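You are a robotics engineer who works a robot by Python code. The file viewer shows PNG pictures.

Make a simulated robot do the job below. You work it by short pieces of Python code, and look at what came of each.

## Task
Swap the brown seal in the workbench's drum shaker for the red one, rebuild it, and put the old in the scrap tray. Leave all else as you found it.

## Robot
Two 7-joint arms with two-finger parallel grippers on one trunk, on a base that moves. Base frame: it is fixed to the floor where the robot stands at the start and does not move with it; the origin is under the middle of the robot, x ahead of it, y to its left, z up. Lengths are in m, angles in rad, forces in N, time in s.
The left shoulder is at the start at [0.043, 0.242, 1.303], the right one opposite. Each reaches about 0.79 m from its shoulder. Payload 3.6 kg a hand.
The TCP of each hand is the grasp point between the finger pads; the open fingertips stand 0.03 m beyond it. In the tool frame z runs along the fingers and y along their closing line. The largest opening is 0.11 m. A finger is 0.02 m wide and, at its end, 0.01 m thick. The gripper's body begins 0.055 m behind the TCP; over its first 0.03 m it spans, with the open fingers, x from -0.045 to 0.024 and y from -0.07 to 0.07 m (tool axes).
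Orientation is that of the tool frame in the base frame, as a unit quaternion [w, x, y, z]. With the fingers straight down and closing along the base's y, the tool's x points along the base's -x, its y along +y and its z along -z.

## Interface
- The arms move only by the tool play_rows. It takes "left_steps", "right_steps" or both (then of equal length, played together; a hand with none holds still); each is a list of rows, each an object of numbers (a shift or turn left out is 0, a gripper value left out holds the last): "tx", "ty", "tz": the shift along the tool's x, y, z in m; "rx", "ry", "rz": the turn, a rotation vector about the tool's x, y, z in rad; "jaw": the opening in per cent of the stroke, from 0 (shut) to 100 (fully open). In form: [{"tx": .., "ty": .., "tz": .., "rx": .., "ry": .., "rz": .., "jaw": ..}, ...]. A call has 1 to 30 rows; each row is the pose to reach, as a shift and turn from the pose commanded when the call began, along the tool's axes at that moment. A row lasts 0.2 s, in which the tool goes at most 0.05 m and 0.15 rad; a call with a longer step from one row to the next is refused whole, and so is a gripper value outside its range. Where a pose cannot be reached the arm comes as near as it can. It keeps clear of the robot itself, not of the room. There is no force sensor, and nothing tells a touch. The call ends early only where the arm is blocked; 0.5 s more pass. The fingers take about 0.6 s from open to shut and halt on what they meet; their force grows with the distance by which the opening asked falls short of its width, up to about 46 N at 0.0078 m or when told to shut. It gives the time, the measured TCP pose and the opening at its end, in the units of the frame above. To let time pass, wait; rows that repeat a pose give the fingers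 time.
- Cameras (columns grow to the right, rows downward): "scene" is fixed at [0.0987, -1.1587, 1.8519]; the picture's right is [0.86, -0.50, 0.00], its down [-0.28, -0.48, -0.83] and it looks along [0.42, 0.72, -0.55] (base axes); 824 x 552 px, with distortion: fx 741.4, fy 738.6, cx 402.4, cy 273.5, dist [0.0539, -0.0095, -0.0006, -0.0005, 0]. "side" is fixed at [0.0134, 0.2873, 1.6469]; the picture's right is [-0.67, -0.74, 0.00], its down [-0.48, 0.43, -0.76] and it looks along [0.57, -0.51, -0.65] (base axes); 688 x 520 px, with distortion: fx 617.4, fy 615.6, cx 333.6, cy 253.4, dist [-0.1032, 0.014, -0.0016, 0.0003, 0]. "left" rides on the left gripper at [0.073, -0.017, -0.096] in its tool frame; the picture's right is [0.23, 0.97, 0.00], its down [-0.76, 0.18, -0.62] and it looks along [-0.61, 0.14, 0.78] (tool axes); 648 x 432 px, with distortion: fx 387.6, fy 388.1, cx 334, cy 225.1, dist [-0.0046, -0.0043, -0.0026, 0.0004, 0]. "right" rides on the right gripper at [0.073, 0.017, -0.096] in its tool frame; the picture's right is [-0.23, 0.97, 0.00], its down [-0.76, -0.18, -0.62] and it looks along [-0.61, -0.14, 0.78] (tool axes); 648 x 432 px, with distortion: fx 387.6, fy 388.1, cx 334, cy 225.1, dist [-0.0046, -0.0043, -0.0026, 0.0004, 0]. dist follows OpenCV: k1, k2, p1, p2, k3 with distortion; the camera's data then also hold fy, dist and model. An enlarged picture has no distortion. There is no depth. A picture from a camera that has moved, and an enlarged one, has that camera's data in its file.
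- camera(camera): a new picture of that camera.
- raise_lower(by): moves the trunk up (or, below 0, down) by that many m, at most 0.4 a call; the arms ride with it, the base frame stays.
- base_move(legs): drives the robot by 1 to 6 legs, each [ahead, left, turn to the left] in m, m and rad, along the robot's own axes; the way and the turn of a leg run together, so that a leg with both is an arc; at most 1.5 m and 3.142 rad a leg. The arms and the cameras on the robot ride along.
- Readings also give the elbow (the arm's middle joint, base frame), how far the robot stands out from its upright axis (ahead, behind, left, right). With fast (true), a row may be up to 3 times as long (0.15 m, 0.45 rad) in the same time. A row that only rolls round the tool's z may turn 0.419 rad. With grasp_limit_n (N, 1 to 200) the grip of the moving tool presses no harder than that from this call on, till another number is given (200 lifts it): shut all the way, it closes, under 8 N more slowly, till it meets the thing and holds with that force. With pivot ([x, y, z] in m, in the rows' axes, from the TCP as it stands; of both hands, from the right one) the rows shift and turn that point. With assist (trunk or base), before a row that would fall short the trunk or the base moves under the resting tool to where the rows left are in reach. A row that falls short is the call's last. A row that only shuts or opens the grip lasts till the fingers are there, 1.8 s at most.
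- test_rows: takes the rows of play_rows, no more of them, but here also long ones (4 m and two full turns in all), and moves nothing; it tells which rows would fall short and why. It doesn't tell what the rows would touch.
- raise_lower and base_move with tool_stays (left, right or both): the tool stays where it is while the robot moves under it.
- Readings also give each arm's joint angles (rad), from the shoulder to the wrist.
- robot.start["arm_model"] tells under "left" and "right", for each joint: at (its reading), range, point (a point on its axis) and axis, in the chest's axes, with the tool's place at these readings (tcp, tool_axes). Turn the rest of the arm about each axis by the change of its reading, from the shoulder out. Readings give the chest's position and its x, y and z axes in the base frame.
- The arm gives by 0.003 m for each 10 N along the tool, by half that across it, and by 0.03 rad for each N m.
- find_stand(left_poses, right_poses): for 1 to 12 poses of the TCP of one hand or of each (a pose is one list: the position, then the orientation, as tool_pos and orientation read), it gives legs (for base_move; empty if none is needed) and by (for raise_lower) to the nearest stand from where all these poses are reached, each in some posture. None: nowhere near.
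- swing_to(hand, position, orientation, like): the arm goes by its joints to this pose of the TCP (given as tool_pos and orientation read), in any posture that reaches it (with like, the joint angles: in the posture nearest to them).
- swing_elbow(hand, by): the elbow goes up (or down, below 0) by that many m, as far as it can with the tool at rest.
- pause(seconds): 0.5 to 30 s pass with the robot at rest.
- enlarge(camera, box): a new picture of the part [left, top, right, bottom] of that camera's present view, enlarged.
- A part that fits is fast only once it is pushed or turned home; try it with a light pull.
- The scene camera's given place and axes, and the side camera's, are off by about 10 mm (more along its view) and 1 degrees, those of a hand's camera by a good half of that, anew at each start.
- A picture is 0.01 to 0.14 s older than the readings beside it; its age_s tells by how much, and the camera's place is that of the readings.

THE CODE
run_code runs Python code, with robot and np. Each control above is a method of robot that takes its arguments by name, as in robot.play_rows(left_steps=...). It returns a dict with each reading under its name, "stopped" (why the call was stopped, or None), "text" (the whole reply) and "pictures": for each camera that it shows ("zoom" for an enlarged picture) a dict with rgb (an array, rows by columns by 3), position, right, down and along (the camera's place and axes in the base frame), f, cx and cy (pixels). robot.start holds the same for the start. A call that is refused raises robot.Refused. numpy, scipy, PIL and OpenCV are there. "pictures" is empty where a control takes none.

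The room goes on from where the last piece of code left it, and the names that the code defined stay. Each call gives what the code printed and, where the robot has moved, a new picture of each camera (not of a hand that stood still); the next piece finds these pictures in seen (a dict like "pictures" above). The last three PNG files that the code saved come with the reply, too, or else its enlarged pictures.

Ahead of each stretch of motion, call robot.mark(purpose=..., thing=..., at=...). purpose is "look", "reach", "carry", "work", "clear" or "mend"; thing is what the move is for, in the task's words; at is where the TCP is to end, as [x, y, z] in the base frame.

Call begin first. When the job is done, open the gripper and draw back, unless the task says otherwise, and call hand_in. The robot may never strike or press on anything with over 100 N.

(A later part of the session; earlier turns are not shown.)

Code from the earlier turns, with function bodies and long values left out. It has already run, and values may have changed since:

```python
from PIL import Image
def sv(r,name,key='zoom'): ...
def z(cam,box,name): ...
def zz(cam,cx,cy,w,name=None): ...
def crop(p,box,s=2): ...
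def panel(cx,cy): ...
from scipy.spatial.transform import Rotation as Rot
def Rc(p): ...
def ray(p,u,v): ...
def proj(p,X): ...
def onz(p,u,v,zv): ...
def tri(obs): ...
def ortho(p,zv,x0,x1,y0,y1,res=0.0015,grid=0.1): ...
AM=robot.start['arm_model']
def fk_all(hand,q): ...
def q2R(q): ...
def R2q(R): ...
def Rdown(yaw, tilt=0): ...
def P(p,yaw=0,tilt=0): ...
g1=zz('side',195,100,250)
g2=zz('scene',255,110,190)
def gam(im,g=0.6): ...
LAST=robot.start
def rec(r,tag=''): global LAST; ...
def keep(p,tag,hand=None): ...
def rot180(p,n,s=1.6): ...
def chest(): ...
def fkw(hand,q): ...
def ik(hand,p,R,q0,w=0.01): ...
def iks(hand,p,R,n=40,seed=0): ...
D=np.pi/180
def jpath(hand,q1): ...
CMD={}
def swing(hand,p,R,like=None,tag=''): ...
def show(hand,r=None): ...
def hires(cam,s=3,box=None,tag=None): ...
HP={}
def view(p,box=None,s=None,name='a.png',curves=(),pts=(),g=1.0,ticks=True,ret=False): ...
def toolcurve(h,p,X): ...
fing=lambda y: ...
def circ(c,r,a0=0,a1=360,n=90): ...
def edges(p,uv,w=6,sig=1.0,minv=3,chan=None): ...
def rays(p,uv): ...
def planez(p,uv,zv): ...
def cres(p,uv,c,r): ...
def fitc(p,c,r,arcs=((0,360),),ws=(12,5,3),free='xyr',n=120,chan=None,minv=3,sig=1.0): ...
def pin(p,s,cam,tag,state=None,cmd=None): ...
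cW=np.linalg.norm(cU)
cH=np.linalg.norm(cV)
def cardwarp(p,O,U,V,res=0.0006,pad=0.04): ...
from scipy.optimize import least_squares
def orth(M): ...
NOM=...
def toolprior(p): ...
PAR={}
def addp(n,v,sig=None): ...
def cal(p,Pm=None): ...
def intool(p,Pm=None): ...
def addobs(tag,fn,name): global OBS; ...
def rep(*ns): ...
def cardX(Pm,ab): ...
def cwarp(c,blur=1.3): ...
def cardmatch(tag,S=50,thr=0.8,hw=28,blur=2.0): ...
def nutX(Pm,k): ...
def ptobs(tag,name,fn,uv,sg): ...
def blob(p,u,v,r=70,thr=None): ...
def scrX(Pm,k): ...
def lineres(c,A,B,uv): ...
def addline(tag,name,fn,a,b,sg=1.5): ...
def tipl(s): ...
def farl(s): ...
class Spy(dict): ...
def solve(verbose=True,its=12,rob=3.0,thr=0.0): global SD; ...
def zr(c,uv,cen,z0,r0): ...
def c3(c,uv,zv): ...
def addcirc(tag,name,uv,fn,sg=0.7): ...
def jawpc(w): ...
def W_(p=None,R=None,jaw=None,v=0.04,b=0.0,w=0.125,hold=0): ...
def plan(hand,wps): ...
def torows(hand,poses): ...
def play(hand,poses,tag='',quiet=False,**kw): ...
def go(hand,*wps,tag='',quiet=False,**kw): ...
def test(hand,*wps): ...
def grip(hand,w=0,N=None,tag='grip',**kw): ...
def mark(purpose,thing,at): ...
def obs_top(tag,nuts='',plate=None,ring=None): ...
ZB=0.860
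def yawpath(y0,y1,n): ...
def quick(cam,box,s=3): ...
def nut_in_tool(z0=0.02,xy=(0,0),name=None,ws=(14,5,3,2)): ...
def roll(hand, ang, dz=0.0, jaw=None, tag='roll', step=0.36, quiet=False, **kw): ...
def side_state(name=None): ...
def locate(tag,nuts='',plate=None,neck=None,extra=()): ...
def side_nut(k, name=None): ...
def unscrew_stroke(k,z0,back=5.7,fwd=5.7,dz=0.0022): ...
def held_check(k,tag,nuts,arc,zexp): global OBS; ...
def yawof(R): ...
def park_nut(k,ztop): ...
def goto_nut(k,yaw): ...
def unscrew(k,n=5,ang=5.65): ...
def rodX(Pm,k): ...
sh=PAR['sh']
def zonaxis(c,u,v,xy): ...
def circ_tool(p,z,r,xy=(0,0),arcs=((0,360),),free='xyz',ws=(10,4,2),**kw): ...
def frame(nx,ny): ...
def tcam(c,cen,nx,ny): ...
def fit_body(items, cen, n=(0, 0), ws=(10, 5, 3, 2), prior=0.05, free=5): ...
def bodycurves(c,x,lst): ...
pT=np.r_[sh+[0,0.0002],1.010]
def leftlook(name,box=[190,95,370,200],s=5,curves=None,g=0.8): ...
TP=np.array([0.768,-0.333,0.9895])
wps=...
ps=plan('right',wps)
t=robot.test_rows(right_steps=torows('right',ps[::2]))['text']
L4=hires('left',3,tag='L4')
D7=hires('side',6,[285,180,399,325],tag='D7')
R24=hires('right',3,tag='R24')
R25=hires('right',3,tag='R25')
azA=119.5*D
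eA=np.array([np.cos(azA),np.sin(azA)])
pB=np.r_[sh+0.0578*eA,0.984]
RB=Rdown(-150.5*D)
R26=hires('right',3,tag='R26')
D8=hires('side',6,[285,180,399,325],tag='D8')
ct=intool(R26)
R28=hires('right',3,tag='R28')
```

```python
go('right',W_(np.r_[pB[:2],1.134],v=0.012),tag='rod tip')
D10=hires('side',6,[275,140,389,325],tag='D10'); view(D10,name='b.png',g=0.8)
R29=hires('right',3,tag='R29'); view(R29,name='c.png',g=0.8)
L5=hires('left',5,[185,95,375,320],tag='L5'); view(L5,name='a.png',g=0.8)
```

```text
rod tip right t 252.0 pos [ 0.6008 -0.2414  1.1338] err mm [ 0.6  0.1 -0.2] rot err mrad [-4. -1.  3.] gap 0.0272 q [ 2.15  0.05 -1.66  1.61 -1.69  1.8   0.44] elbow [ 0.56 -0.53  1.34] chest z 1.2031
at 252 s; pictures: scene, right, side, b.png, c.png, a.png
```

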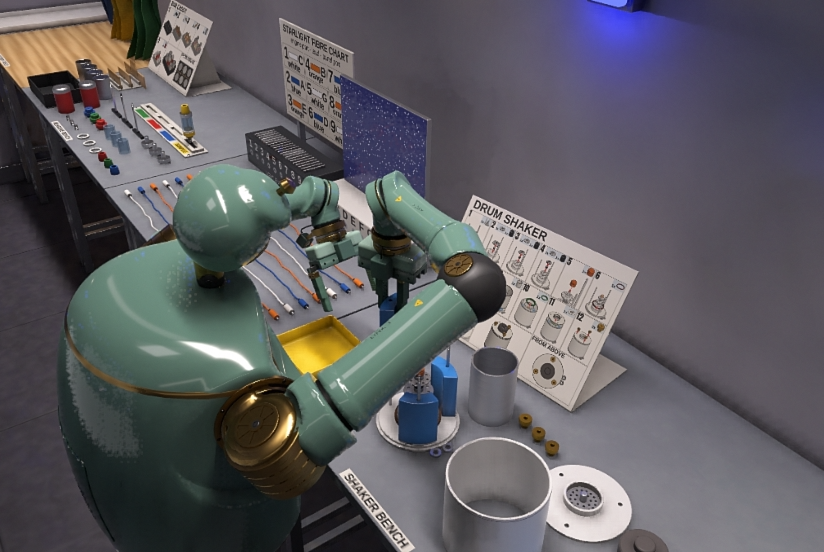

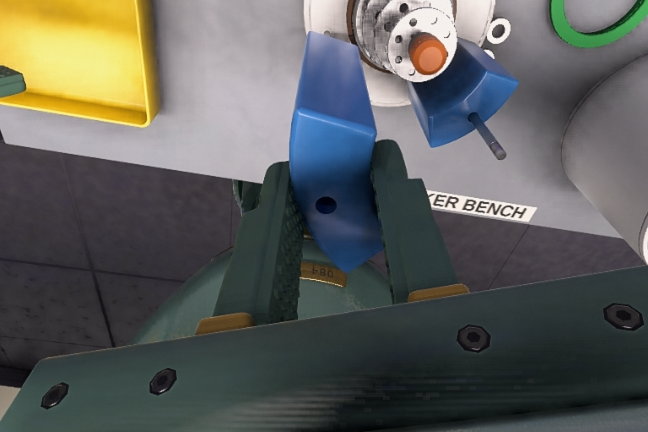

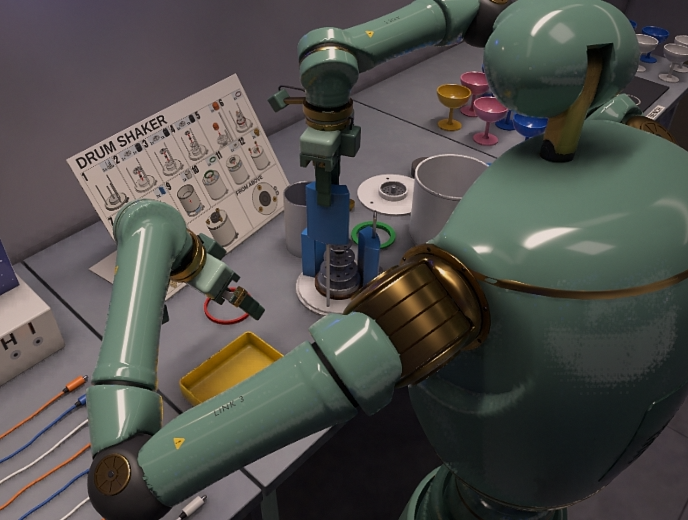

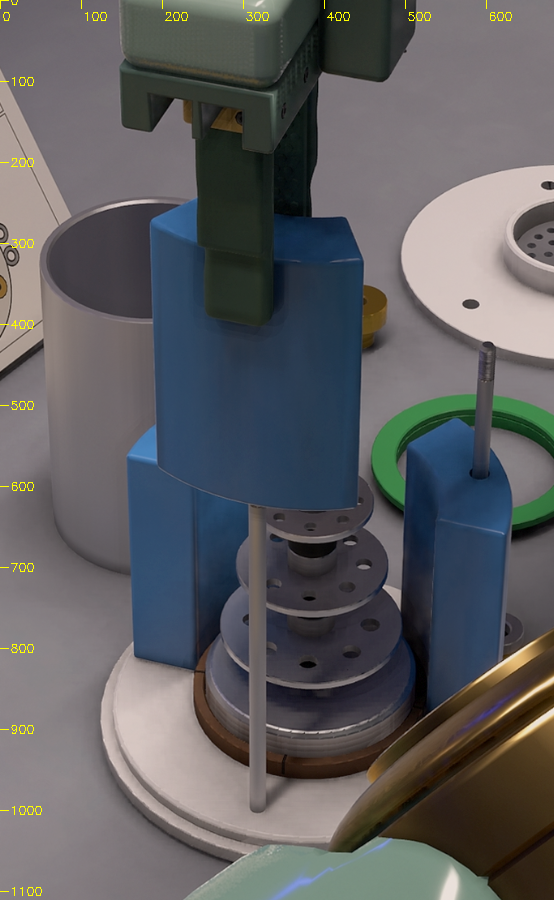

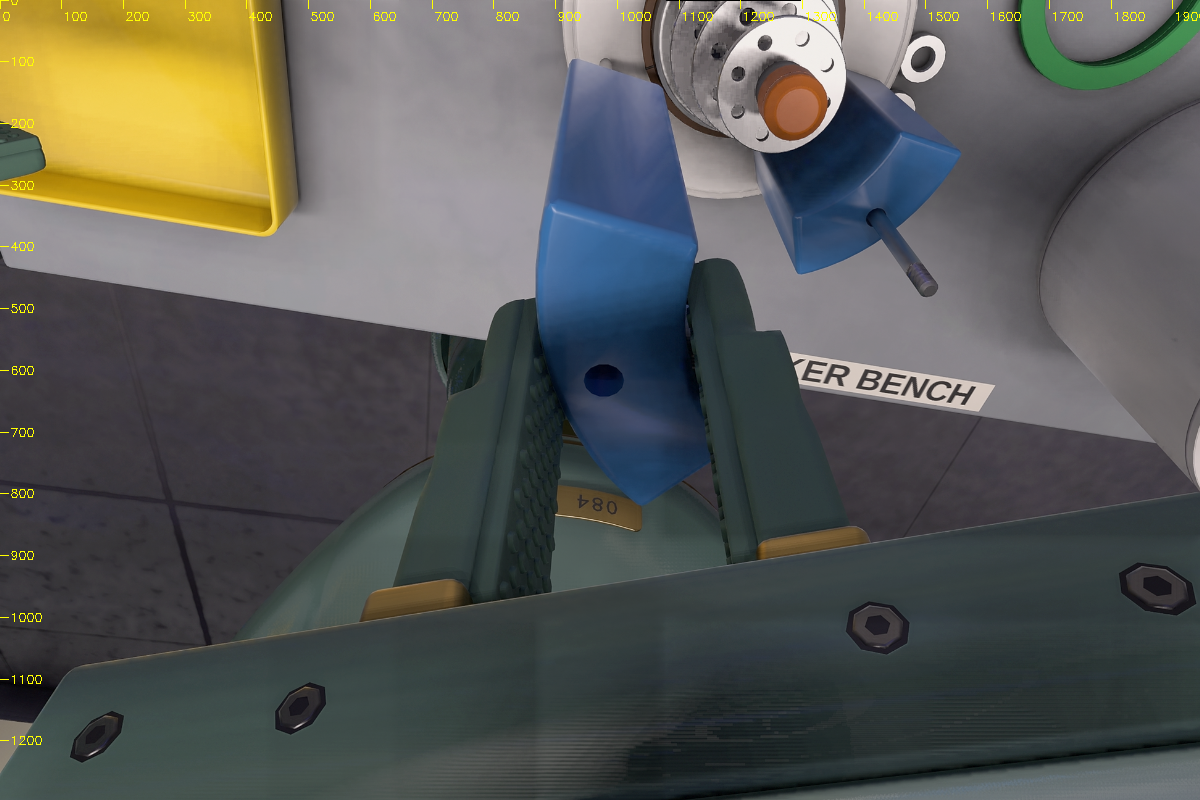

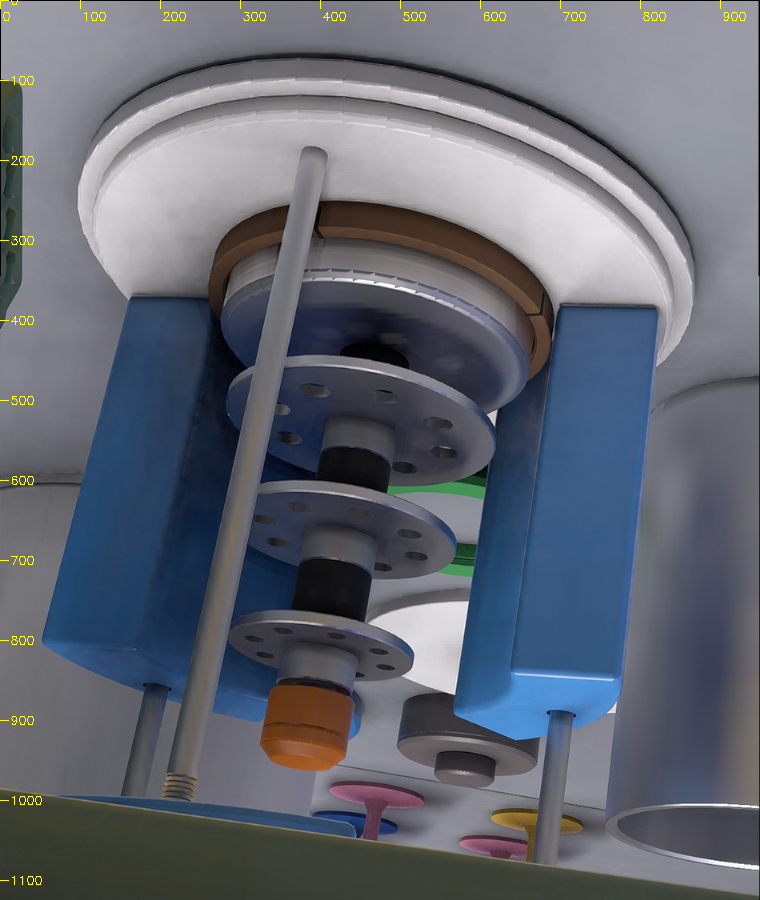

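```python
cL=cal(L5); cD=cal(D10)
for nm,c,pts in (('seal bottom',cL,[(400,251),(300,277),(600,291),(680,350)]),('seal top',cL,[(262,340),(400,282),(600,322),(690,397)]),('boss side top',cL,[(276,385),(400,338),(600,378),(659,440)]),('boss top',cL,[(285,390),(400,348),(600,392)]),
   ('disc1',cL,[(283,510),(420,450),(619,545),(500,604)]),('disc2',cL,[(420,607),(569,680),(490,722)]),('disc3',cL,[(287,790),(400,771),(516,830),(460,851)]),
   ('disc1 D',cD,[(272,770),(497,770),(385,844)]),('disc2 D',cD,[(291,695),(480,695),(385,756)]),('boss D',cD,[(254,835),(514,835),(385,915)]),('seal top D',cD,[(238,855),(385,944)]),('seal bot D',cD,[(240,872),(385,960)])):
    print(nm,zr(c,pts,sh,0.9,0.04))
print('rod foot',zonaxis(cL,392,194,nutX(PAR,'A')[:2]),zonaxis(cD,318,997,nutX(PAR,'A')[:2]))
for nm,uv in (('B end inner bot',(699,381)),('B end outer bot',(821,384)),('C end inner bot',(259,371)),('C end outer bot',(163,371))):
    d=onz(cL,*uv,0.8737)[:2]-sh; print(nm,np.linalg.norm(d).round(4),np.degrees(np.arctan2(d[1],d[0])).round(1))
# gripper geometry from the start pictures of the left hand
for g,t in ((g1,'side'),(g2,'scene')): g['cam']=t
c1,c2=cal(g1),cal(g2); tp,tR=cal(HP['L0'])['tool']
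def T(a,b):
    X,e=tri([(c1,a[0]/1.5,a[1]/1.5),(c2,b[0]/1.5,b[1]/1.5)]); return (tR.T@(X-tp)).round(4),e.round(4)
print('cable on cube',T((762,68),(338,172)))
print('body corner -y,+x,front',T((764,302),(637,455)))
def box(x0,x1,y0,y1,z0,z1):
    v=lambda i,j,k:[(x0,x1)[i],(y0,y1)[j],(z0,z1)[k]]
    return np.array([v(*a) for a in [(0,0,0),(1,0,0),(1,1,0),(0,1,0),(0,0,0),(0,0,1),(1,0,1),(1,0,0),(1,0,1),(1,1,1),(1,1,0),(1,1,1),(0,1,1),(0,1,0),(0,1,1),(0,0,1)]])
def cube(h,s=0.0135,back=0.0135):
    e=PAR['he_'+h]; M=Rot.from_rotvec(e[3:]).as_matrix()@NOM[h][1].T
    return NOM[h][0]+e[:3]+(box(-s,s,-s,s,-back-s,-back+s))@M.T
parts=[box(-.024,.024,-.056,.056,-.10,-.055),box(-.045,-.024,-.022,.022,-.105,-.07),cube('left'),box(-.011,.011,.055,.069,-.045,0.005),box(-.011,.011,-.069,-.055,-.045,0.005)]
view(g1,name='a.png',g=0.6,curves=[proj(c1,b@tR.T+tp) for b in parts],s=1.5); view(g2,name='b.png',g=0.6,curves=[proj(c2,b@tR.T+tp) for b in parts],s=1.4)
```

```text
seal bottom (array([0.875 , 0.0451]), np.float64(4.6))
seal top (array([0.881 , 0.0447]), np.float64(7.4))
boss side top (array([0.8897, 0.0397]), np.float64(6.1))
boss top (array([0.8908, 0.0375]), np.float64(4.9))
disc1 (array([0.9112, 0.034 ]), np.float64(2.3))
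disc2 (array([-70.7983, 185.0801]), np.float64(54.0))
disc3 (array([-313.0823, 1049.5575]), np.float64(35.8))
disc1 D (array([0.9115, 0.0339]), np.float64(2.1))
disc2 D (array([-639.4001,  755.1808]), np.float64(41.1))
boss D (array([0.8885, 0.0398]), np.float64(2.4))
seal top D (array([0.8806, 0.044 ]), np.float64(0.0))
seal bot D (array([0.8735, 0.0435]), np.float64(0.0))
rod foot 0.8747103846467184 0.8728500036609381
B end inner bot 0.0463 26.6
B end outer bot 0.0716 27.5
C end inner bot 0.0495 -148.0
C end outer bot 0.0718 -148.1
cable on cube (array([ 0.0792, -0.0197, -0.1279]), array([0.0003, 0.0003]))
body corner -y,+x,front (array([ 0.0221, -0.0545, -0.0534]), array([0.0013, 0.0013]))
at 252 s; pictures: a.png, b.png
```

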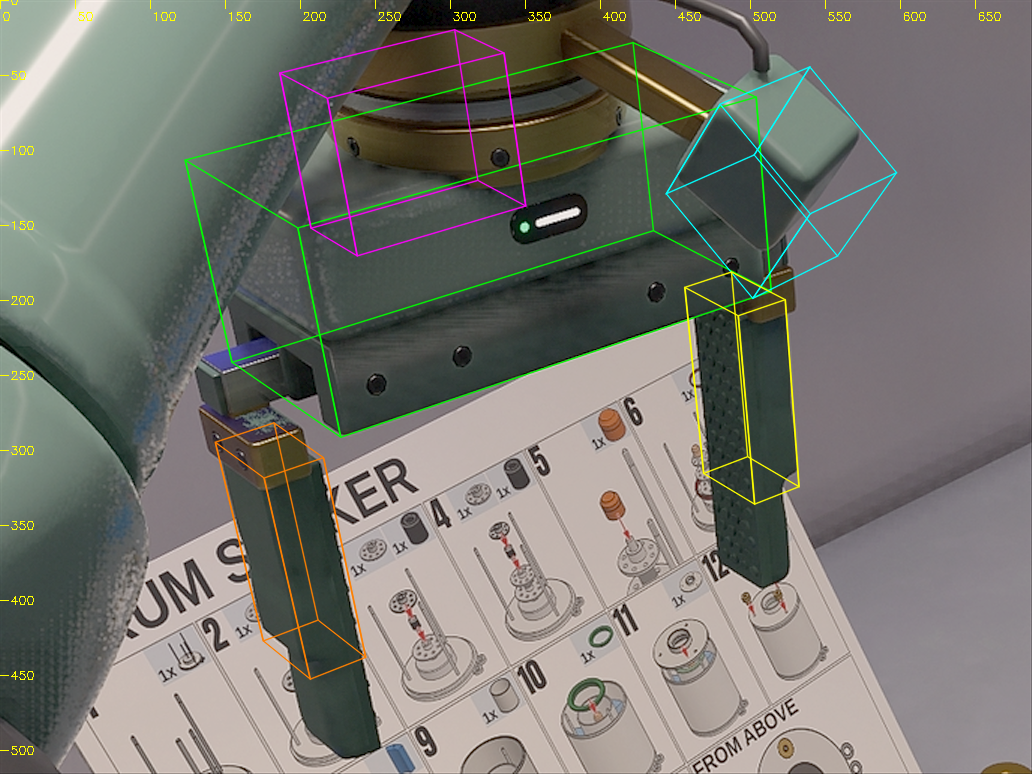

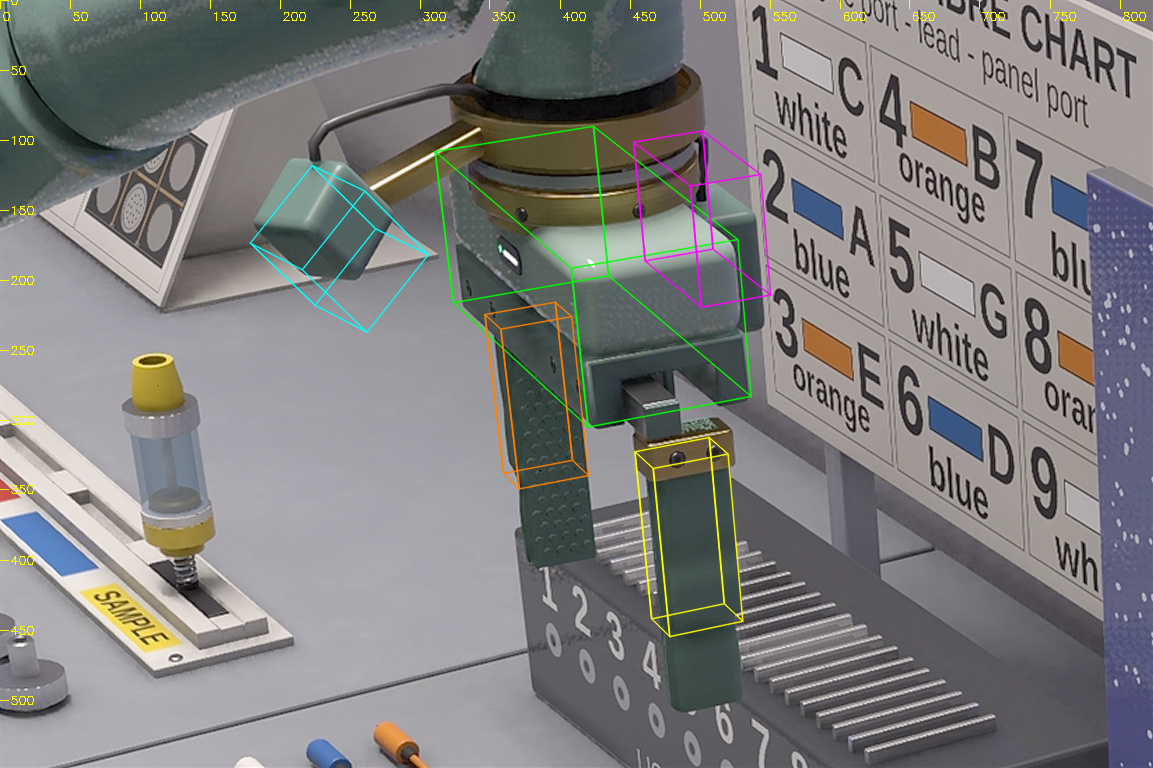

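```python
def Rtilt(psi,th):
    h=np.array([np.cos(psi),np.sin(psi),0]); zt=np.sin(th)*h-np.cos(th)*np.array([0,0,1.]); xt=np.cos(th)*h+np.sin(th)*np.array([0,0,1.])
    return np.c_[xt,np.cross(zt,xt),zt]
TH=66*D; PSI=-60.5*D
def seal_pose(cen,zfloor,psi,th=TH,s_up=-0.0028,gap=0.0012):
    # upper fingertip corner s_up short of the ring's centre plane, lower corner 'gap' over the floor
    R=Rtilt(psi,th); h=np.array([np.cos(psi),np.sin(psi),0])
    up=R@[0.01,0,0.03]; lo=R@[-0.01,0,0.03]
    p=np.r_[cen[:2],0]+h*(s_up-up@h); p[2]=zfloor+gap-lo[2]; return p,R
ZF=0.8737
pS_,RS_=seal_pose(sh,ZF,PSI); print(pS_)
# tray rim
cs=cal(HP['S0']); cd=cal(HP['D0']); cl=cal(HP['L0'])
view(HP['S0'],[520,610,760,790],name='a.png'); view(HP['D0'],[340,640,640,910],name='b.png')
for dz in (0,0.08,0.17):
    print('dz',dz)
    out=sorted(iks('left',pS_+[0,0,dz],RS_,n=30),key=lambda a:a[2][2])
    for q,m,e in out[::2]: print(q.round(2),round(m,2),e.round(2))
print('red'); pr,Rr=seal_pose(PAR['ring'],ZB,-93*D)
for q,m,e in sorted(iks('left',pr,Rr,n=30),key=lambda a:a[2][2])[::2]: print(q.round(2),round(m,2),e.round(2))
```

```text
[ 0.6118 -0.262   0.8962]
dz 0
[ 0.05  0.29 -0.39  2.14 -2.58  1.1  -0.93] 0.29 [0.28 0.02 0.9 ]
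[ 0.11  0.41 -0.49  2.14 -2.55  0.97 -0.77] 0.32 [0.3  0.05 0.91]
[ 0.13  0.45 -0.54  2.14 -2.54  0.93 -0.71] 0.32 [0.31 0.07 0.91]
[ 0.41  0.72 -0.92  2.14  0.83 -0.62 -3.  ] 0.0 [0.37 0.13 0.96]
[ 0.52  0.77 -1.05  2.14 -2.72  0.55  0.02] 0.14 [0.39 0.14 0.98]
[ 0.66  0.81 -1.22  2.14 -2.86  0.48  0.27] 0.0 [0.41 0.15 1.  ]
[ 1.71  0.56 -2.49  2.14  2.11  0.83  2.  ] 0.08 [0.55 0.09 1.18]
dz 0.08
[ 0.05 -0.4  -0.    2.33  1.31 -2.04  2.87] 0.0 [ 0.28 -0.18  0.91]
[ 0.29  0.5  -0.55  2.33 -2.66  1.13 -0.49] 0.19 [0.35 0.08 0.93]
[ 0.32  0.55 -0.59  2.33 -2.65  1.09 -0.42] 0.19 [0.36 0.09 0.93]
[ 0.45  0.67 -0.75  2.33 -2.66  0.94 -0.21] 0.19 [0.38 0.12 0.96]
[ 0.76  0.84 -1.12  2.33 -2.77  0.72  0.22] 0.09 [0.42 0.16 1.02]
[ 1.84  0.71 -2.33  2.33  2.48  0.68  1.77] 0.19 [0.53 0.13 1.21]
dz 0.17
[ 0.37  0.1  -0.28  2.45  1.39 -1.87 -2.79] 0.06 [ 0.38 -0.03  0.9 ]
[ 0.46  0.33 -0.41  2.45  1.32 -1.61 -2.72] 0.06 [0.4  0.03 0.93]
[ 0.62  0.59 -0.62  2.45 -2.66  1.31 -0.21] 0.06 [0.43 0.1  0.97]
[ 0.74  0.7  -0.76  2.45  1.15 -1.17 -2.54] 0.06 [0.44 0.13 1.01]
[ 1.15  0.89 -1.21  2.45 -2.66  0.86  0.4 ] 0.06 [0.47 0.17 1.09]
[-0.83  2.53  0.65  2.45 -0.26 -0.65 -0.73] 0.04 [0.51 0.11 1.33]
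[-0.8   2.57  0.61  2.45 -0.31 -0.68 -0.63] 0.0 [0.51 0.1  1.34]
red
[ 0.7   0.1   0.41  1.13  2.25 -2.79  2.72] 0.07 [ 0.47 -0.02  0.95]
[ 0.7   0.57 -0.42  1.13 -1.89  1.86 -2.17] 0.83 [0.45 0.1  0.99]
[ 0.89  0.76 -0.93  1.13 -1.35  1.55 -2.15] 0.85 [0.46 0.14 1.04]
[ 1.08  0.82 -1.31  1.13 -1.02  1.41 -2.22] 0.78 [0.47 0.15 1.07]
[ 1.63 -0.06  2.42  1.13 -0.56 -2.3   1.25] 0.15 [ 0.59 -0.06  1.16]
at 252 s; pictures: a.png, b.png
```

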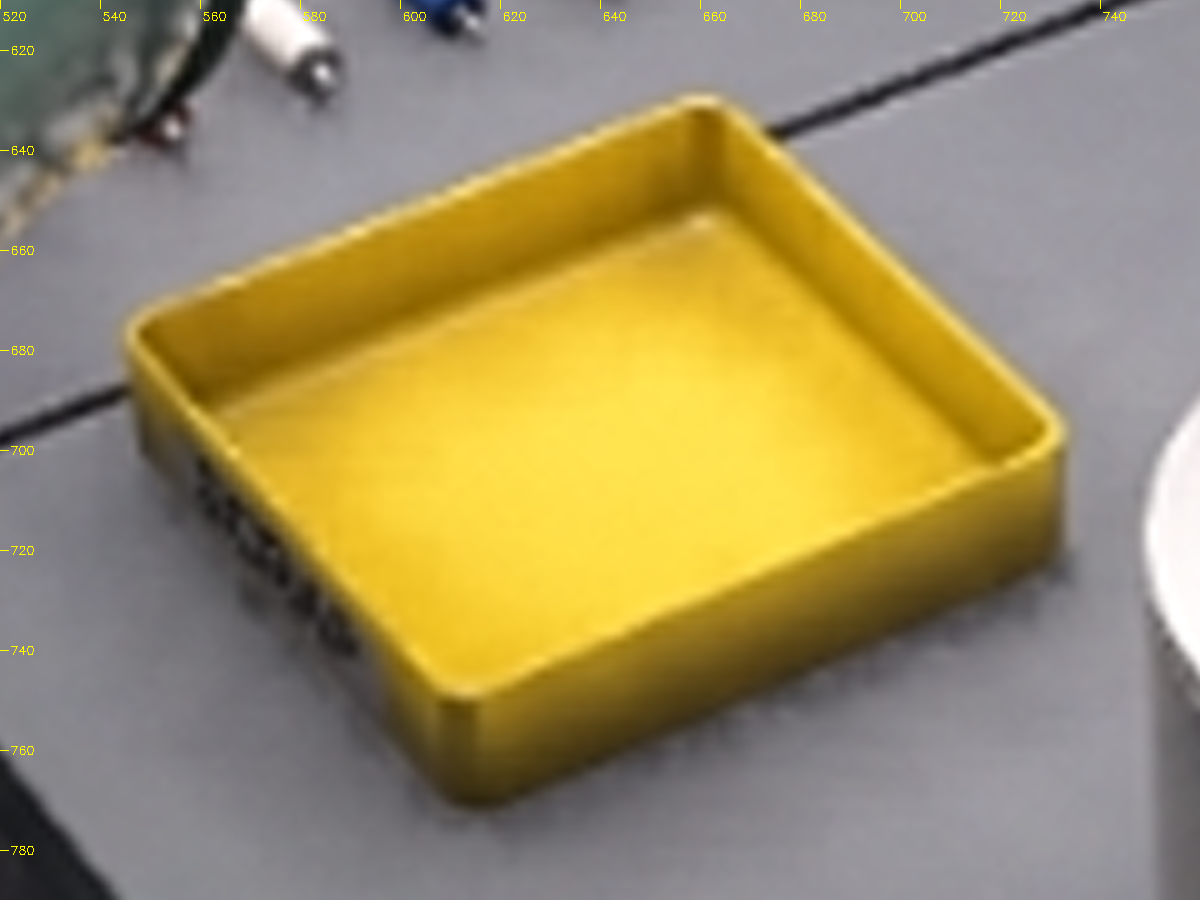

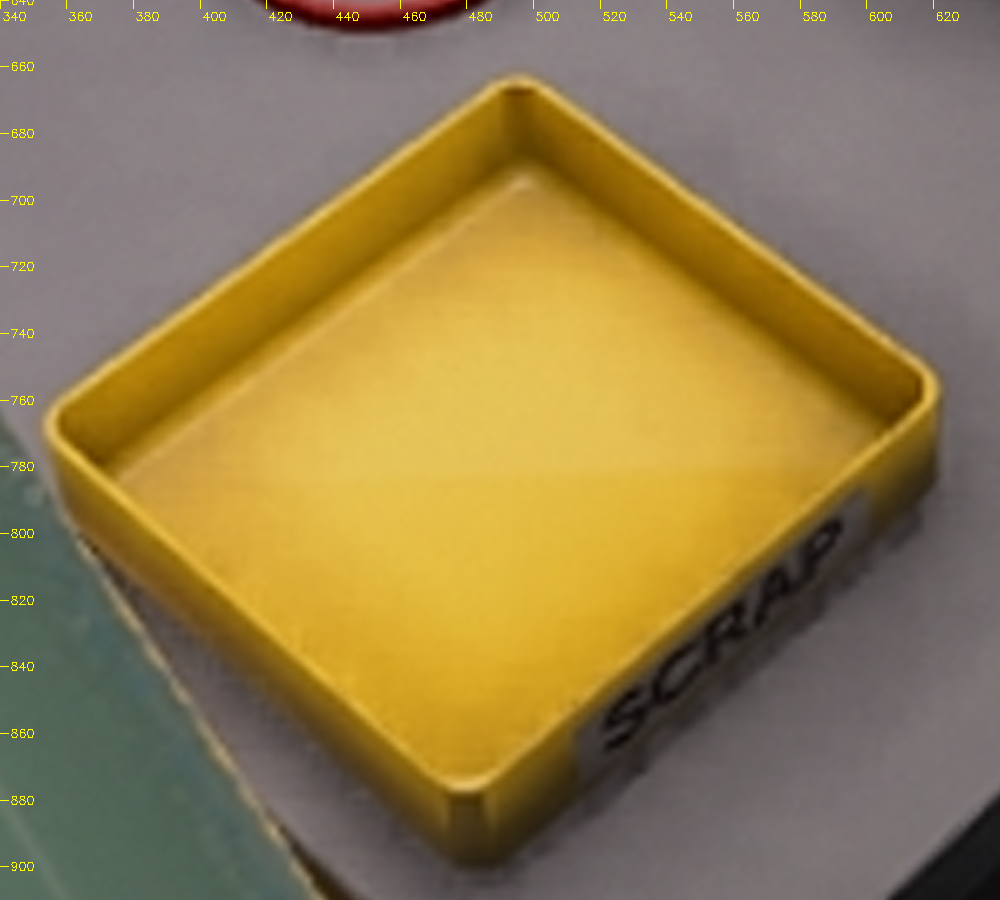

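```python
TRAY=[tri([(cs,*a),(cd,*b)])[0] for a,b in (((661,630),(355,767)),((731,696),(495,664)),((611,749),(620,757)),((546,678),(479,877)))]; print(np.array(TRAY))
def ik_el(hand,p,R,ez,q0):
    lim=np.array(AM[hand]['range'])
    def f(q):
        pp,RR,pts,_=fkw(hand,q); return np.r_[(pp-p)*3,Rot.from_matrix(RR@R.T).as_rotvec(),(pts[3][2]-ez)*3]
    s=least_squares(f,q0,max_nfev=100); q=(s.x+np.pi)%(2*np.pi)-np.pi
    return q,np.linalg.norm(s.fun),np.min(np.minimum(q-lim[:,0],lim[:,1]-q))
for nm,(p,R) in (('seal',(pS_,RS_)),('+.04',(pS_+[0,0,.04],RS_)),('+.1',(pS_+[0,0,.1],RS_)),('+.17',(pS_+[0,0,.17],RS_)),('red',(pr,Rr))):
    print(nm)
    for ez in (0.96,1.0,1.04,1.08,1.12,1.16):
        o=[]
        for q0 in ([0.8,0.8,-1.1,2.2,0.3,-0.6,-2.5],[0.8,0.8,-1.1,2.2,-2.0,0.9,-1.0]):
            q,e,m=ik_el('left',p,R,ez,np.array(q0)); o.append('%s m%.2f%s'%(q.round(2),m,'' if e<1e-3 else ' X'))
        print(ez,*o)
```

```text
[[ 0.6097  0.0567  0.8951]
 [ 0.6244 -0.0843  0.8956]
 [ 0.483  -0.0988  0.8943]
 [ 0.4693  0.0422  0.8923]]
seal
0.96 [ 0.39  0.7  -0.88  2.14  0.85 -0.64 -3.04] m-0.04 [ 0.39  0.7  -0.88  2.14 -2.61  0.64 -0.22] m0.25
1.0 [ 0.64  0.81 -1.19  2.14  0.55 -0.49 -2.66] m0.34 [ 0.64  0.81 -1.19  2.14 -2.84  0.49  0.23] m0.02
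1.04 [ 0.91  0.85 -1.52  2.14  0.16 -0.43 -2.16] m0.37 [ 0.92  0.85 -1.52  2.14  3.08  0.43  0.76] m-0.22
1.08 [ 1.19  0.83 -1.84  2.14 -0.22 -0.47 -1.63] m0.37 [ 1.19  0.83 -1.84  2.14  2.68  0.47  1.27] m0.18
1.12 [ 1.43  0.76 -2.13  2.14 -0.47 -0.58 -1.2 ] m0.37 [ 1.43  0.76 -2.13  2.14 -0.47 -0.58 -1.2 ] m0.37
1.16 [ 1.63  0.63 -2.38  2.14 -0.58 -0.74 -0.85] m0.18 [ 1.63  0.63 -2.38  2.14 -0.58 -0.74 -0.85] m0.18
+.04
0.96 [ 0.4   0.69 -0.8   2.24  0.92 -0.8  -2.96] m0.04 [ 0.4   0.69 -0.8   2.24 -2.64  0.8  -0.23] m0.23
1.0 [ 0.62  0.81 -1.07  2.24  0.72 -0.64 -2.7 ] m0.27 [ 0.62  0.81 -1.07  2.24 -2.76  0.64  0.11] m0.11
1.04 [ 0.87  0.87 -1.36  2.24  0.46 -0.55 -2.37] m0.27 [ 0.87  0.87 -1.36  2.24 -2.97  0.55  0.5 ] m-0.10
1.08 [ 1.14  0.88 -1.67  2.24  0.15 -0.51 -1.97] m0.27 [ 1.14  0.88 -1.67  2.24  3.03  0.51  0.92] m-0.17
1.12 [ 1.39  0.84 -1.95  2.24 -0.14 -0.54 -1.55] m0.27 [ 1.39  0.84 -1.96  2.24  2.72  0.54  1.32] m0.14
1.16 [ 1.61  0.75 -2.21  2.24 -0.36 -0.62 -1.17] m0.27 [ 1.61  0.75 -2.21  2.24 -0.36 -0.62 -1.17] m0.27
+.1
0.96 [ 0.46  0.64 -0.7   2.36  1.04 -1.05 -2.82] m0.15 [ 0.46  0.64 -0.7   2.36 -2.66  1.05 -0.24] m0.15
1.0 [ 0.64  0.77 -0.91  2.36  0.92 -0.88 -2.66] m0.15 [ 0.64  0.77 -0.91  2.36 -2.69  0.88  0.01] m0.15
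1.04 [ 0.85  0.86 -1.15  2.36  0.77 -0.76 -2.48] m0.15 [ 0.85  0.86 -1.15  2.36 -2.76  0.76  0.27] m0.10
1.08 [ 1.09  0.91 -1.42  2.36  0.59 -0.66 -2.24] m0.15 [ 1.09  0.91 -1.42  2.36 -2.9   0.66  0.56] m-0.03
1.12 [ 1.34  0.91 -1.69  2.36  0.37 -0.6  -1.96] m0.15 [ 1.34  0.91 -1.69  2.36 -3.08  0.6   0.87] m-0.22
1.16 [ 1.57  0.87 -1.95  2.36  0.13 -0.59 -1.64] m0.15 [ 1.57  0.87 -1.95  2.36  2.97  0.58  1.2 ] m-0.11
+.17
0.96 [ 0.57  0.53 -0.56  2.45  1.25 -1.38 -2.64] m0.06 [ 0.57  0.53 -0.56  2.45 -2.68  1.38 -0.29] m0.06
1.0 [ 0.71  0.68 -0.73  2.45  1.16 -1.19 -2.55] m0.06 [ 0.71  0.68 -0.73  2.45 -2.63  1.19 -0.07] m0.06
1.04 [ 0.88  0.8  -0.92  2.45  1.07 -1.04 -2.46] m0.06 [ 0.88  0.8  -0.92  2.45 -2.62  1.04  0.13] m0.06
1.08 [ 1.07  0.87 -1.13  2.45  0.97 -0.9  -2.34] m0.06 [ 1.07  0.87 -1.13  2.45 -2.65  0.9   0.33] m0.06
1.12 [ 1.29  0.92 -1.36  2.45  0.85 -0.79 -2.2 ] m0.06 [ 1.29  0.92 -1.37  2.45 -2.71  0.79  0.53] m0.06
1.16 [ 1.52  0.93 -1.61  2.45  0.69 -0.7  -2.02] m0.06 [ 1.52  0.93 -1.61  2.45 -2.81  0.7   0.77] m0.06
red
0.96 [ 0.65  0.35 -0.02  1.13 -2.45  2.22 -2.35] m0.41 [ 0.65  0.35 -0.02  1.13 -2.45  2.22 -2.35] m0.41
1.0 [ 0.74  0.63 -0.54  1.13 -1.74  1.77 -2.15] m0.85 [ 0.74  0.63 -0.54  1.13 -1.74  1.77 -2.15] m0.85
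1.04 [ 0.91  0.77 -0.97  1.13 -1.32  1.54 -2.16] m0.84 [ 0.91  0.77 -0.97  1.13 -1.32  1.54 -2.16] m0.84
1.08 [ 1.14  0.83 -1.42  1.13 -0.93  1.38 -2.25] m0.75 [ 1.14  0.83 -1.42  1.13 -0.93  1.38 -2.25] m0.75
1.12 [ 1.39  0.81 -1.9   1.13 -0.54  1.3  -2.41] m0.59 [ 1.39  0.81 -1.9   1.13 -0.54  1.3  -2.41] m0.59
1.16 [ 1.63  0.7  -2.4   1.13 -0.1   1.31 -2.66] m0.16 [ 1.63  0.7  -2.4   1.13 -0.1   1.31 -2.66] m0.16
at 252 s; pictures: none, as the robot has not moved
```

```python
def boxpts(x0,x1,y0,y1,z0,z1,d=0.004):
    g=[np.linspace(a,b,max(2,int(np.ceil((b-a)/d))+1)) for a,b in((x0,x1),(y0,y1),(z0,z1))]; G=np.array(np.meshgrid(*g,indexing='ij')).reshape(3,-1).T
    m=(np.isclose(G,[x0,y0,z0])|np.isclose(G,[x1,y1,z1])).any(1); return G[m]
def cylpts(r,z0,z1): return np.vstack([circ([0,0,z_],r,n=40) for z_ in np.linspace(z0,z1,max(2,int((z1-z0)/0.008)+1))])
def handpts(h,gap):
    g=gap/2; e=PAR['he_'+h]; M=Rot.from_rotvec(e[3:]).as_matrix()@NOM[h][1].T
    o={'tip':np.vstack([boxpts(-.01,.01,g,g+.01,.006,.03,.002),boxpts(-.01,.01,-g-.01,-g,.006,.03,.002)]),
       'finger':np.vstack([boxpts(-.012,.012,g,g+.015,-.07,.006),boxpts(-.012,.012,-g-.015,-g,-.07,.006)]),
       'body':boxpts(-.024,.024,-.056,.056,-.095,-.055),'conn':boxpts(-.045,-.024,-.02,.02,-.096,-.06),
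       'cam':NOM[h][0]+e[:3]+boxpts(-.0135,.0135,-.0135,.0135,-.034,-.002)@M.T,'flange':cylpts(.041,-.13,-.095),'wrist':cylpts(.055,-.24,-.14)}
    return o
def d_cyl(X,c,r,z0,z1):
    a=np.linalg.norm(X[:,:2]-c,axis=1)-r; b=np.maximum(z0-X[:,2],X[:,2]-z1); return np.where((a>0)&(b>0),np.hypot(a,b),np.maximum(a,b))
def d_block(X,az):
    d=X[:,:2]-sh; r=np.linalg.norm(d,axis=1); da=np.abs((np.arctan2(d[:,1],d[:,0])-az+np.pi)%(2*np.pi)-np.pi)-30*D
    rr=np.where(da>0,r*np.cos(da),r); t=np.where(da>0,r*np.sin(da),r*da); a=np.maximum(0.046-rr,rr-0.071); b=X[:,2]-0.973
    v=np.c_[t,a,b]; return np.linalg.norm(np.maximum(v,0),axis=1)+np.minimum(v.max(1),0)
tc_=np.mean(TRAY,0)[:2]; tu=np.array([np.cos(6*D),np.sin(6*D)]); tv=np.array([-tu[1],tu[0]])
def d_tray(X):
    d=X[:,:2]-tc_; v=np.c_[np.abs(d@tu)-0.076,np.abs(d@tv)-0.076,X[:,2]-0.896]; return np.linalg.norm(np.maximum(v,0),axis=1)+np.minimum(v.max(1),0)
cardO=cardX(PAR,np.array([[0.,0],[cW,0],[0,cH]])); cu=(cardO[1]-cardO[0]); cu/=np.linalg.norm(cu); cv_=(cardO[2]-cardO[0]); cv_/=np.linalg.norm(cv_); cn=np.cross(cu,cv_); cn*=np.sign(cn[2])
def d_card(X):
    d=X-cardO[0]; v=np.c_[np.abs(d@cu-cW/2)-cW/2,np.abs(d@cv_-cH/2)-cH/2,d@cn]; return np.linalg.norm(np.maximum(v,0),axis=1)+np.minimum(v.max(1),0)
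OBST={'bench':lambda X:X[:,2]-ZB,'base':lambda X:d_cyl(X,sh,0.08,0.86,ZF),'stack':lambda X:np.minimum(d_cyl(X,sh,0.04,0.86,0.891),np.minimum(d_cyl(X,sh,0.034,0.86,0.94),d_cyl(X,sh,0.022,0.86,0.998))),
      'blockB':lambda X:d_block(X,-0.5*D),'blockC':lambda X:d_block(X,-120.5*D),'tray':d_tray,'card':d_card,'tube':lambda X:d_cyl(X,TP[:2],0.044,0.86,0.987),'red':lambda X:d_cyl(X,PAR['ring'][:2],0.0443,0.86,0.8673)}
for k in 'ABC': OBST['rod'+k]=lambda X,k=k:d_cyl(X,nutX(PAR,k)[:2],0.003,0.86,1.03)
def clear(h,poses,thr=0.012,skip=()):
    res={}
    for i,(p,R,j) in enumerate(poses):
        for nm,X in handpts(h,j/100*0.1101).items():
            Xw=X@R.T+p
            for on,f in OBST.items():
                if on in skip: continue
                d=f(Xw).min()
                if d<thr and d<res.get((nm,on),(9,))[0]: res[nm,on]=(round(d*1000,1)/1000,i)
    print({k:(round(v[0]*1000,1),v[1]) for k,v in res.items()})
def jposes(h,q0,q1,j=100,n=21): return [(*fkw(h,np.array(q0)+(np.array(q1)-q0)*s)[:2],j) for s in np.linspace(0,1,n)]
hA=np.array([np.cos(PSI),np.sin(PSI),0])
pPre=pS_-0.075*hA+[0,0,0.07]; qPre,e,m=ik_el('left',pPre,RS_,1.08,np.array([1.1,.85,-1.4,2.3,.5,-.6,-2.2])); print(qPre,e,m)
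js=jposes('left',LAST['left_joint angles'],qPre); print(np.array([a[0] for a in js[::4]])); clear('left',js,0.03)
save=CMD['left']; CMD['left']=(pPre,RS_)
ps=plan('left',[W_(pS_-0.012*hA+[0,0,0.012],jaw=jawpc(0.098),v=0.015,b=0.005),W_(pS_,v=0.005)]); clear('left',ps); CMD['left']=save
clear('left',[(pr,Rr,jawpc(0.098))])
# right arm: waiting place that leaves the scene camera's view of the base free
def blocked(q,h='right',tgt=None):
    p,R,pts,_=fkw(h,q); o=cal(HP['S0'])['position']; out=[]
    for tg in tgt or [np.r_[sh,0.875],np.r_[sh,0.93],np.r_[sh,1.03]]:
        d=tg-o; d/=np.linalg.norm(d); P_=np.vstack([np.linspace(a,b,12) for a,b in((pts[1],pts[3]),(pts[3],pts[5]),(pts[5],p))]); out.append(np.linalg.norm(np.cross(P_-o,d),axis=1).min().round(3))
    return out
for p in ([0.68,-0.42,1.16],[0.72,-0.45,1.2],[0.70,-0.58,1.16],[0.62,-0.66,1.15]):
    for ez in (1.25,1.3,1.35):
        q,e,m=ik_el('right',np.array(p),RB,ez,np.array(LAST['right_joint angles'])); print(p,ez,q.round(2),round(m,2),blocked(q))
```

```text
[ 0.7166  1.1521 -1.1886  2.4387  0.5972 -0.4558 -2.5418] 1.84134798713617e-15 0.0745512687093588
[[ 0.6114 -0.0391  1.0299]
 [ 0.6282 -0.0632  0.9971]
 [ 0.6382 -0.0896  0.9733]
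 [ 0.6361 -0.1212  0.9606]
 [ 0.6163 -0.1583  0.9587]
 [ 0.5749 -0.1967  0.9662]]
{('tip', 'tray'): (np.float64(0.3), 11), ('finger', 'tray'): (np.float64(11.0), 13), ('tip', 'rodA'): (np.float64(5.3), 17), ('finger', 'rodA'): (np.float64(19.8), 16)}
{('tip', 'base'): (np.float64(1.2), 10), ('tip', 'stack'): (np.float64(9.1), 10), ('tip', 'blockB'): (np.float64(2.8), 10), ('tip', 'blockC'): (np.float64(2.8), 10), ('finger', 'base'): (np.float64(9.1), 10), ('body', 'rodA'): (np.float64(9.9), 10)}
{('tip', 'bench'): (np.float64(1.2), 0), ('tip', 'red'): (np.float64(5.4), 0), ('finger', 'bench'): (np.float64(9.1), 0), ('conn', 'bench'): (np.float64(5.8), 0)}
[0.68, -0.42, 1.16] 1.25 [ 1.85  0.49 -1.28  1.67 -2.35  2.46 -0.24] 0.4 [np.float64(0.006), np.float64(0.032), np.float64(0.081)]
[0.68, -0.42, 1.16] 1.3 [ 2.06  0.52 -1.57  1.67 -1.97  2.12 -0.07] 0.74 [np.float64(0.011), np.float64(0.019), np.float64(0.061)]
[0.68, -0.42, 1.16] 1.35 [ 2.28  0.49 -1.87  1.67 -1.66  1.84 -0.01] 0.69 [np.float64(0.032), np.float64(0.014), np.float64(0.036)]
[0.72, -0.45, 1.2] 1.25 [ 1.83  0.44 -1.13  1.44 -2.86  2.92 -0.83] -0.05 [np.float64(0.003), np.float64(0.027), np.float64(0.076)]
[0.72, -0.45, 1.2] 1.3 [ 2.05  0.5  -1.47  1.44 -2.18  2.37 -0.41] 0.49 [np.float64(0.014), np.float64(0.017), np.float64(0.058)]
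[0.72, -0.45, 1.2] 1.35 [ 2.27  0.48 -1.82  1.44 -1.77  2.04 -0.29] 0.7 [np.float64(0.034), np.float64(0.015), np.float64(0.034)]
[0.7, -0.58, 1.16] 1.25 [ 1.9   0.86 -1.37  1.65 -2.36  2.46 -0.64] 0.4 [np.float64(0.05), np.float64(0.075), np.float64(0.123)]
[0.7, -0.58, 1.16] 1.3 [ 2.19  0.86 -1.77  1.65 -1.98  2.12 -0.47] 0.74 [np.float64(0.035), np.float64(0.057), np.float64(0.103)]
[0.7, -0.58, 1.16] 1.35 [ 2.45  0.79 -2.16  1.65 -1.66  1.84 -0.4 ] 0.4 [np.float64(0.008), np.float64(0.031), np.float64(0.074)]
[0.62, -0.66, 1.15] 1.25 [ 2.08  1.23 -1.56  1.94 -2.2   2.37 -0.66] 0.49 [np.float64(0.095), np.float64(0.118), np.float64(0.155)]
[0.62, -0.66, 1.15] 1.3 [ 2.58  1.17 -2.17  1.94 -1.9   2.06 -0.53] 0.39 [np.float64(0.08), np.float64(0.102), np.float64(0.138)]
[0.62, -0.66, 1.15] 1.35 [-0.27  2.11  0.57  1.94 -1.64  1.8  -0.48] 0.46 [np.float64(0.054), np.float64(0.074), np.float64(0.11)]
at 252 s; pictures: none, as the robot has not moved
```

```python
pW=np.array([0.62,-0.65,1.16])
mark('carry','blue block of the drum shaker',pW)
go('right',W_(np.r_[pB[:2],1.15],v=0.008,b=0.001),W_(np.r_[pB[:2],1.175],v=0.02,b=0.012),W_([0.615,-0.45,1.178],b=0.05),W_(pW),tag='wait')
for pp in ([0.60,-0.17,1.02],[0.62,-0.17,1.02],[0.61,-0.19,1.0]):
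    q,e,m=ik_el('left',np.array(pp),RS_,1.08,qPre); print(pp,q.round(2),round(m,2))
    js=jposes('left',LAST['left_joint angles'],q); clear('left',js,0.035)
```

```text
wait right t 255.5 pos [ 0.6204 -0.6498  1.1598] err mm [ 0.4  0.2 -0.2] rot err mrad [-4. -1.  3.] gap 0.0272 q [ 2.48  1.16 -2.02  1.93 -1.95  2.14 -0.53] elbow [ 0.39 -0.82  1.3 ] chest z 1.2031
[0.6, -0.17, 1.02] [ 0.53  1.17 -0.72  2.45  1.23 -0.61 -2.94] 0.06
{('tip', 'rodA'): (np.float64(20.3), 17)}
[0.62, -0.17, 1.02] [ 0.63  1.14 -0.79  2.38  1.29 -0.61 -2.99] 0.01
{('tip', 'rodA'): (np.float64(13.4), 18), ('finger', 'rodA'): (np.float64(33.2), 18)}
[0.61, -0.19, 1.0] [ 0.73  1.12 -1.01  2.39  1.02 -0.54 -2.8 ] 0.12
{('tip', 'tray'): (np.float64(27.7), 11), ('tip', 'rodA'): (np.float64(-0.2), 18), ('finger', 'rodA'): (np.float64(16.6), 17)}
at 255 s; pictures: scene, right, side
```

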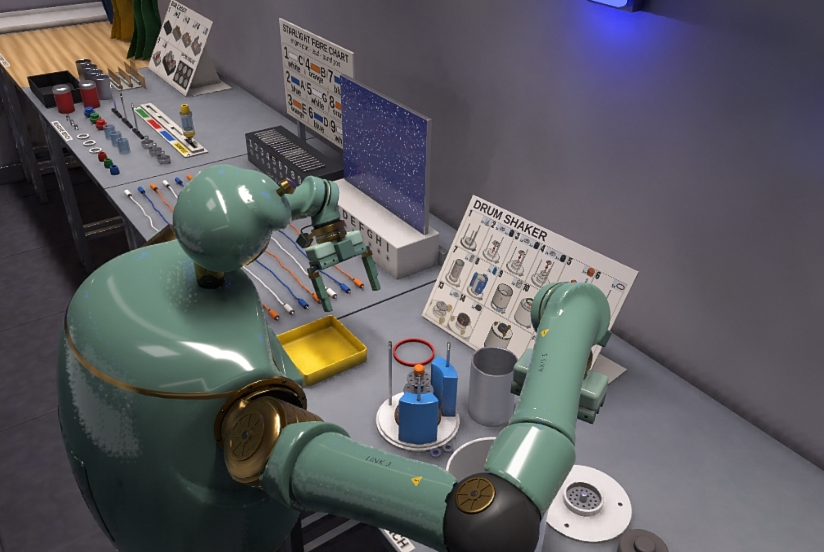

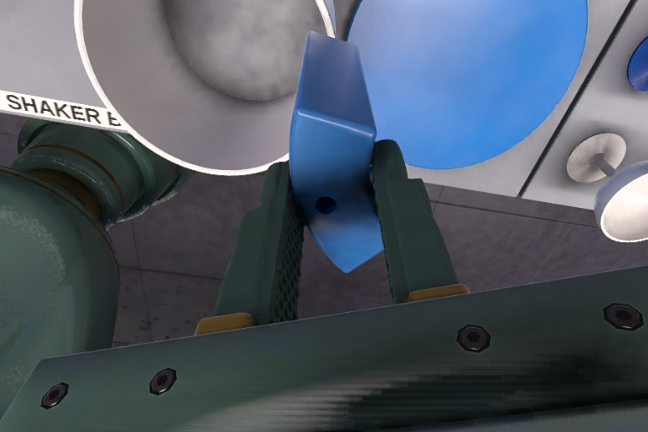

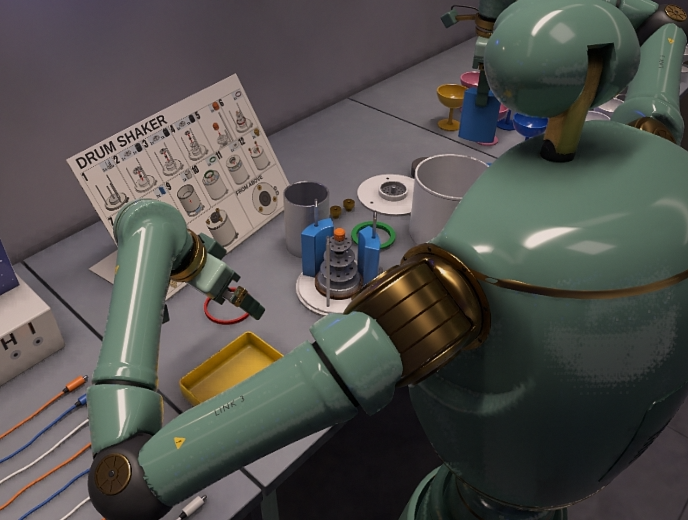

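```python
S7=hires('scene',6,[355,330,492,465],tag='S7'); D11=hires('side',6,[275,140,389,325],tag='D11')
for pp,psi,th,ez in (([0.60,-0.15,1.02],-68,60,1.12),([0.60,-0.14,1.03],-70,55,1.12),([0.59,-0.16,1.02],-65,55,1.13),([0.61,-0.15,1.03],-68,58,1.14)):
    q,e,m=ik_el('left',np.array(pp),Rtilt(psi*D,th*D),ez,qPre); print(pp,q.round(2),round(m,2))
    js=jposes('left',LAST['left_joint angles'],q); clear('left',js,0.06)
```

```text
[0.6, -0.15, 1.02] [ 0.78  1.27 -0.9   2.38  1.68 -0.65  2.99] 0.01
{('tip', 'tray'): (np.float64(51.4), 12), ('tip', 'rodA'): (np.float64(51.0), 20)}
[0.6, -0.14, 1.03] [ 0.78  1.26 -0.8   2.37  1.8  -0.85  3.03] -0.03
{}
[0.59, -0.16, 1.02] [ 0.97  1.26 -1.07  2.46  1.45 -0.74 -2.94] 0.06
{('tip', 'tray'): (np.float64(52.4), 12), ('tip', 'rodA'): (np.float64(31.5), 16), ('finger', 'rodA'): (np.float64(49.5), 16)}
[0.61, -0.15, 1.03] [ 1.05  1.28 -1.12  2.36  1.71 -0.66  3.04] -0.04
{('tip', 'rodA'): (np.float64(44.8), 20)}
at 255 s; pictures: 845_zoom.png, 846_zoom.png, 847_zoom.png
```

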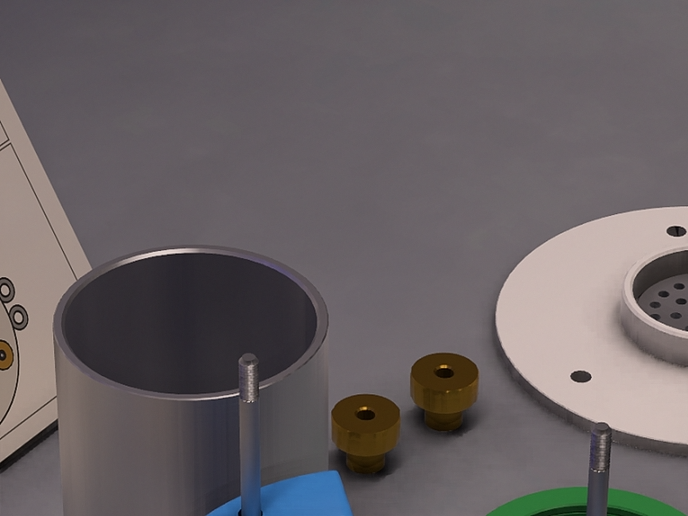

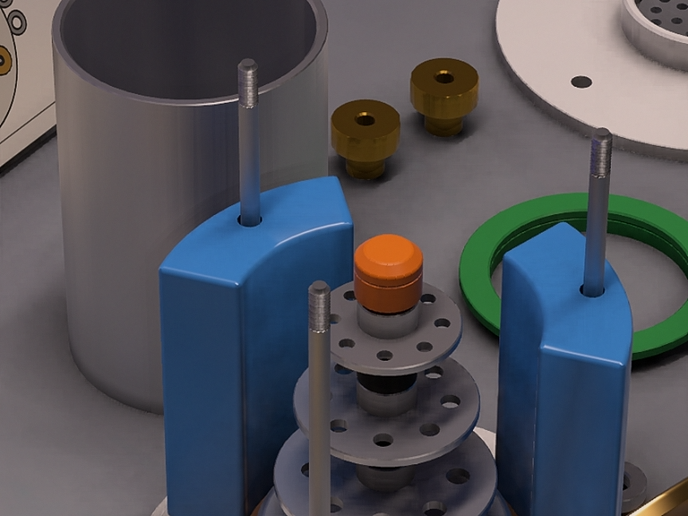

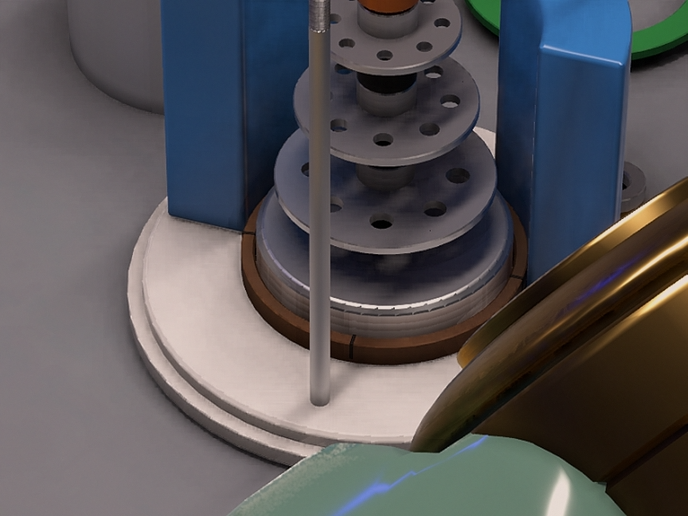

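```python
for pp,psi,th,ez in (([0.615,-0.245,1.11],-60.5,60,1.12),([0.615,-0.235,1.13],-60.5,58,1.14),([0.62,-0.235,1.14],-60.5,55,1.15)):
    q,e,m=ik_el('left',np.array(pp),Rtilt(psi*D,th*D),ez,qPre); print(pp,q.round(2),round(m,2))
    js=jposes('left',LAST['left_joint angles'],q); clear('left',js,0.06)
open('dummy.txt','w').close(); Image.fromarray(np.zeros((8,8,3),np.uint8)).save('a.png')
```

```text
[0.615, -0.245, 1.11] [ 1.25  0.9  -1.06  2.45  1.33 -1.08 -2.33] 0.06
{}
[0.615, -0.235, 1.13] [ 1.34  0.92 -1.04  2.44  1.48 -1.13 -2.34] 0.07
{}
[0.62, -0.235, 1.14] [ 1.4   0.88 -1.03  2.4   1.59 -1.22 -2.33] 0.11
{}
at 255 s; pictures: a.png
```

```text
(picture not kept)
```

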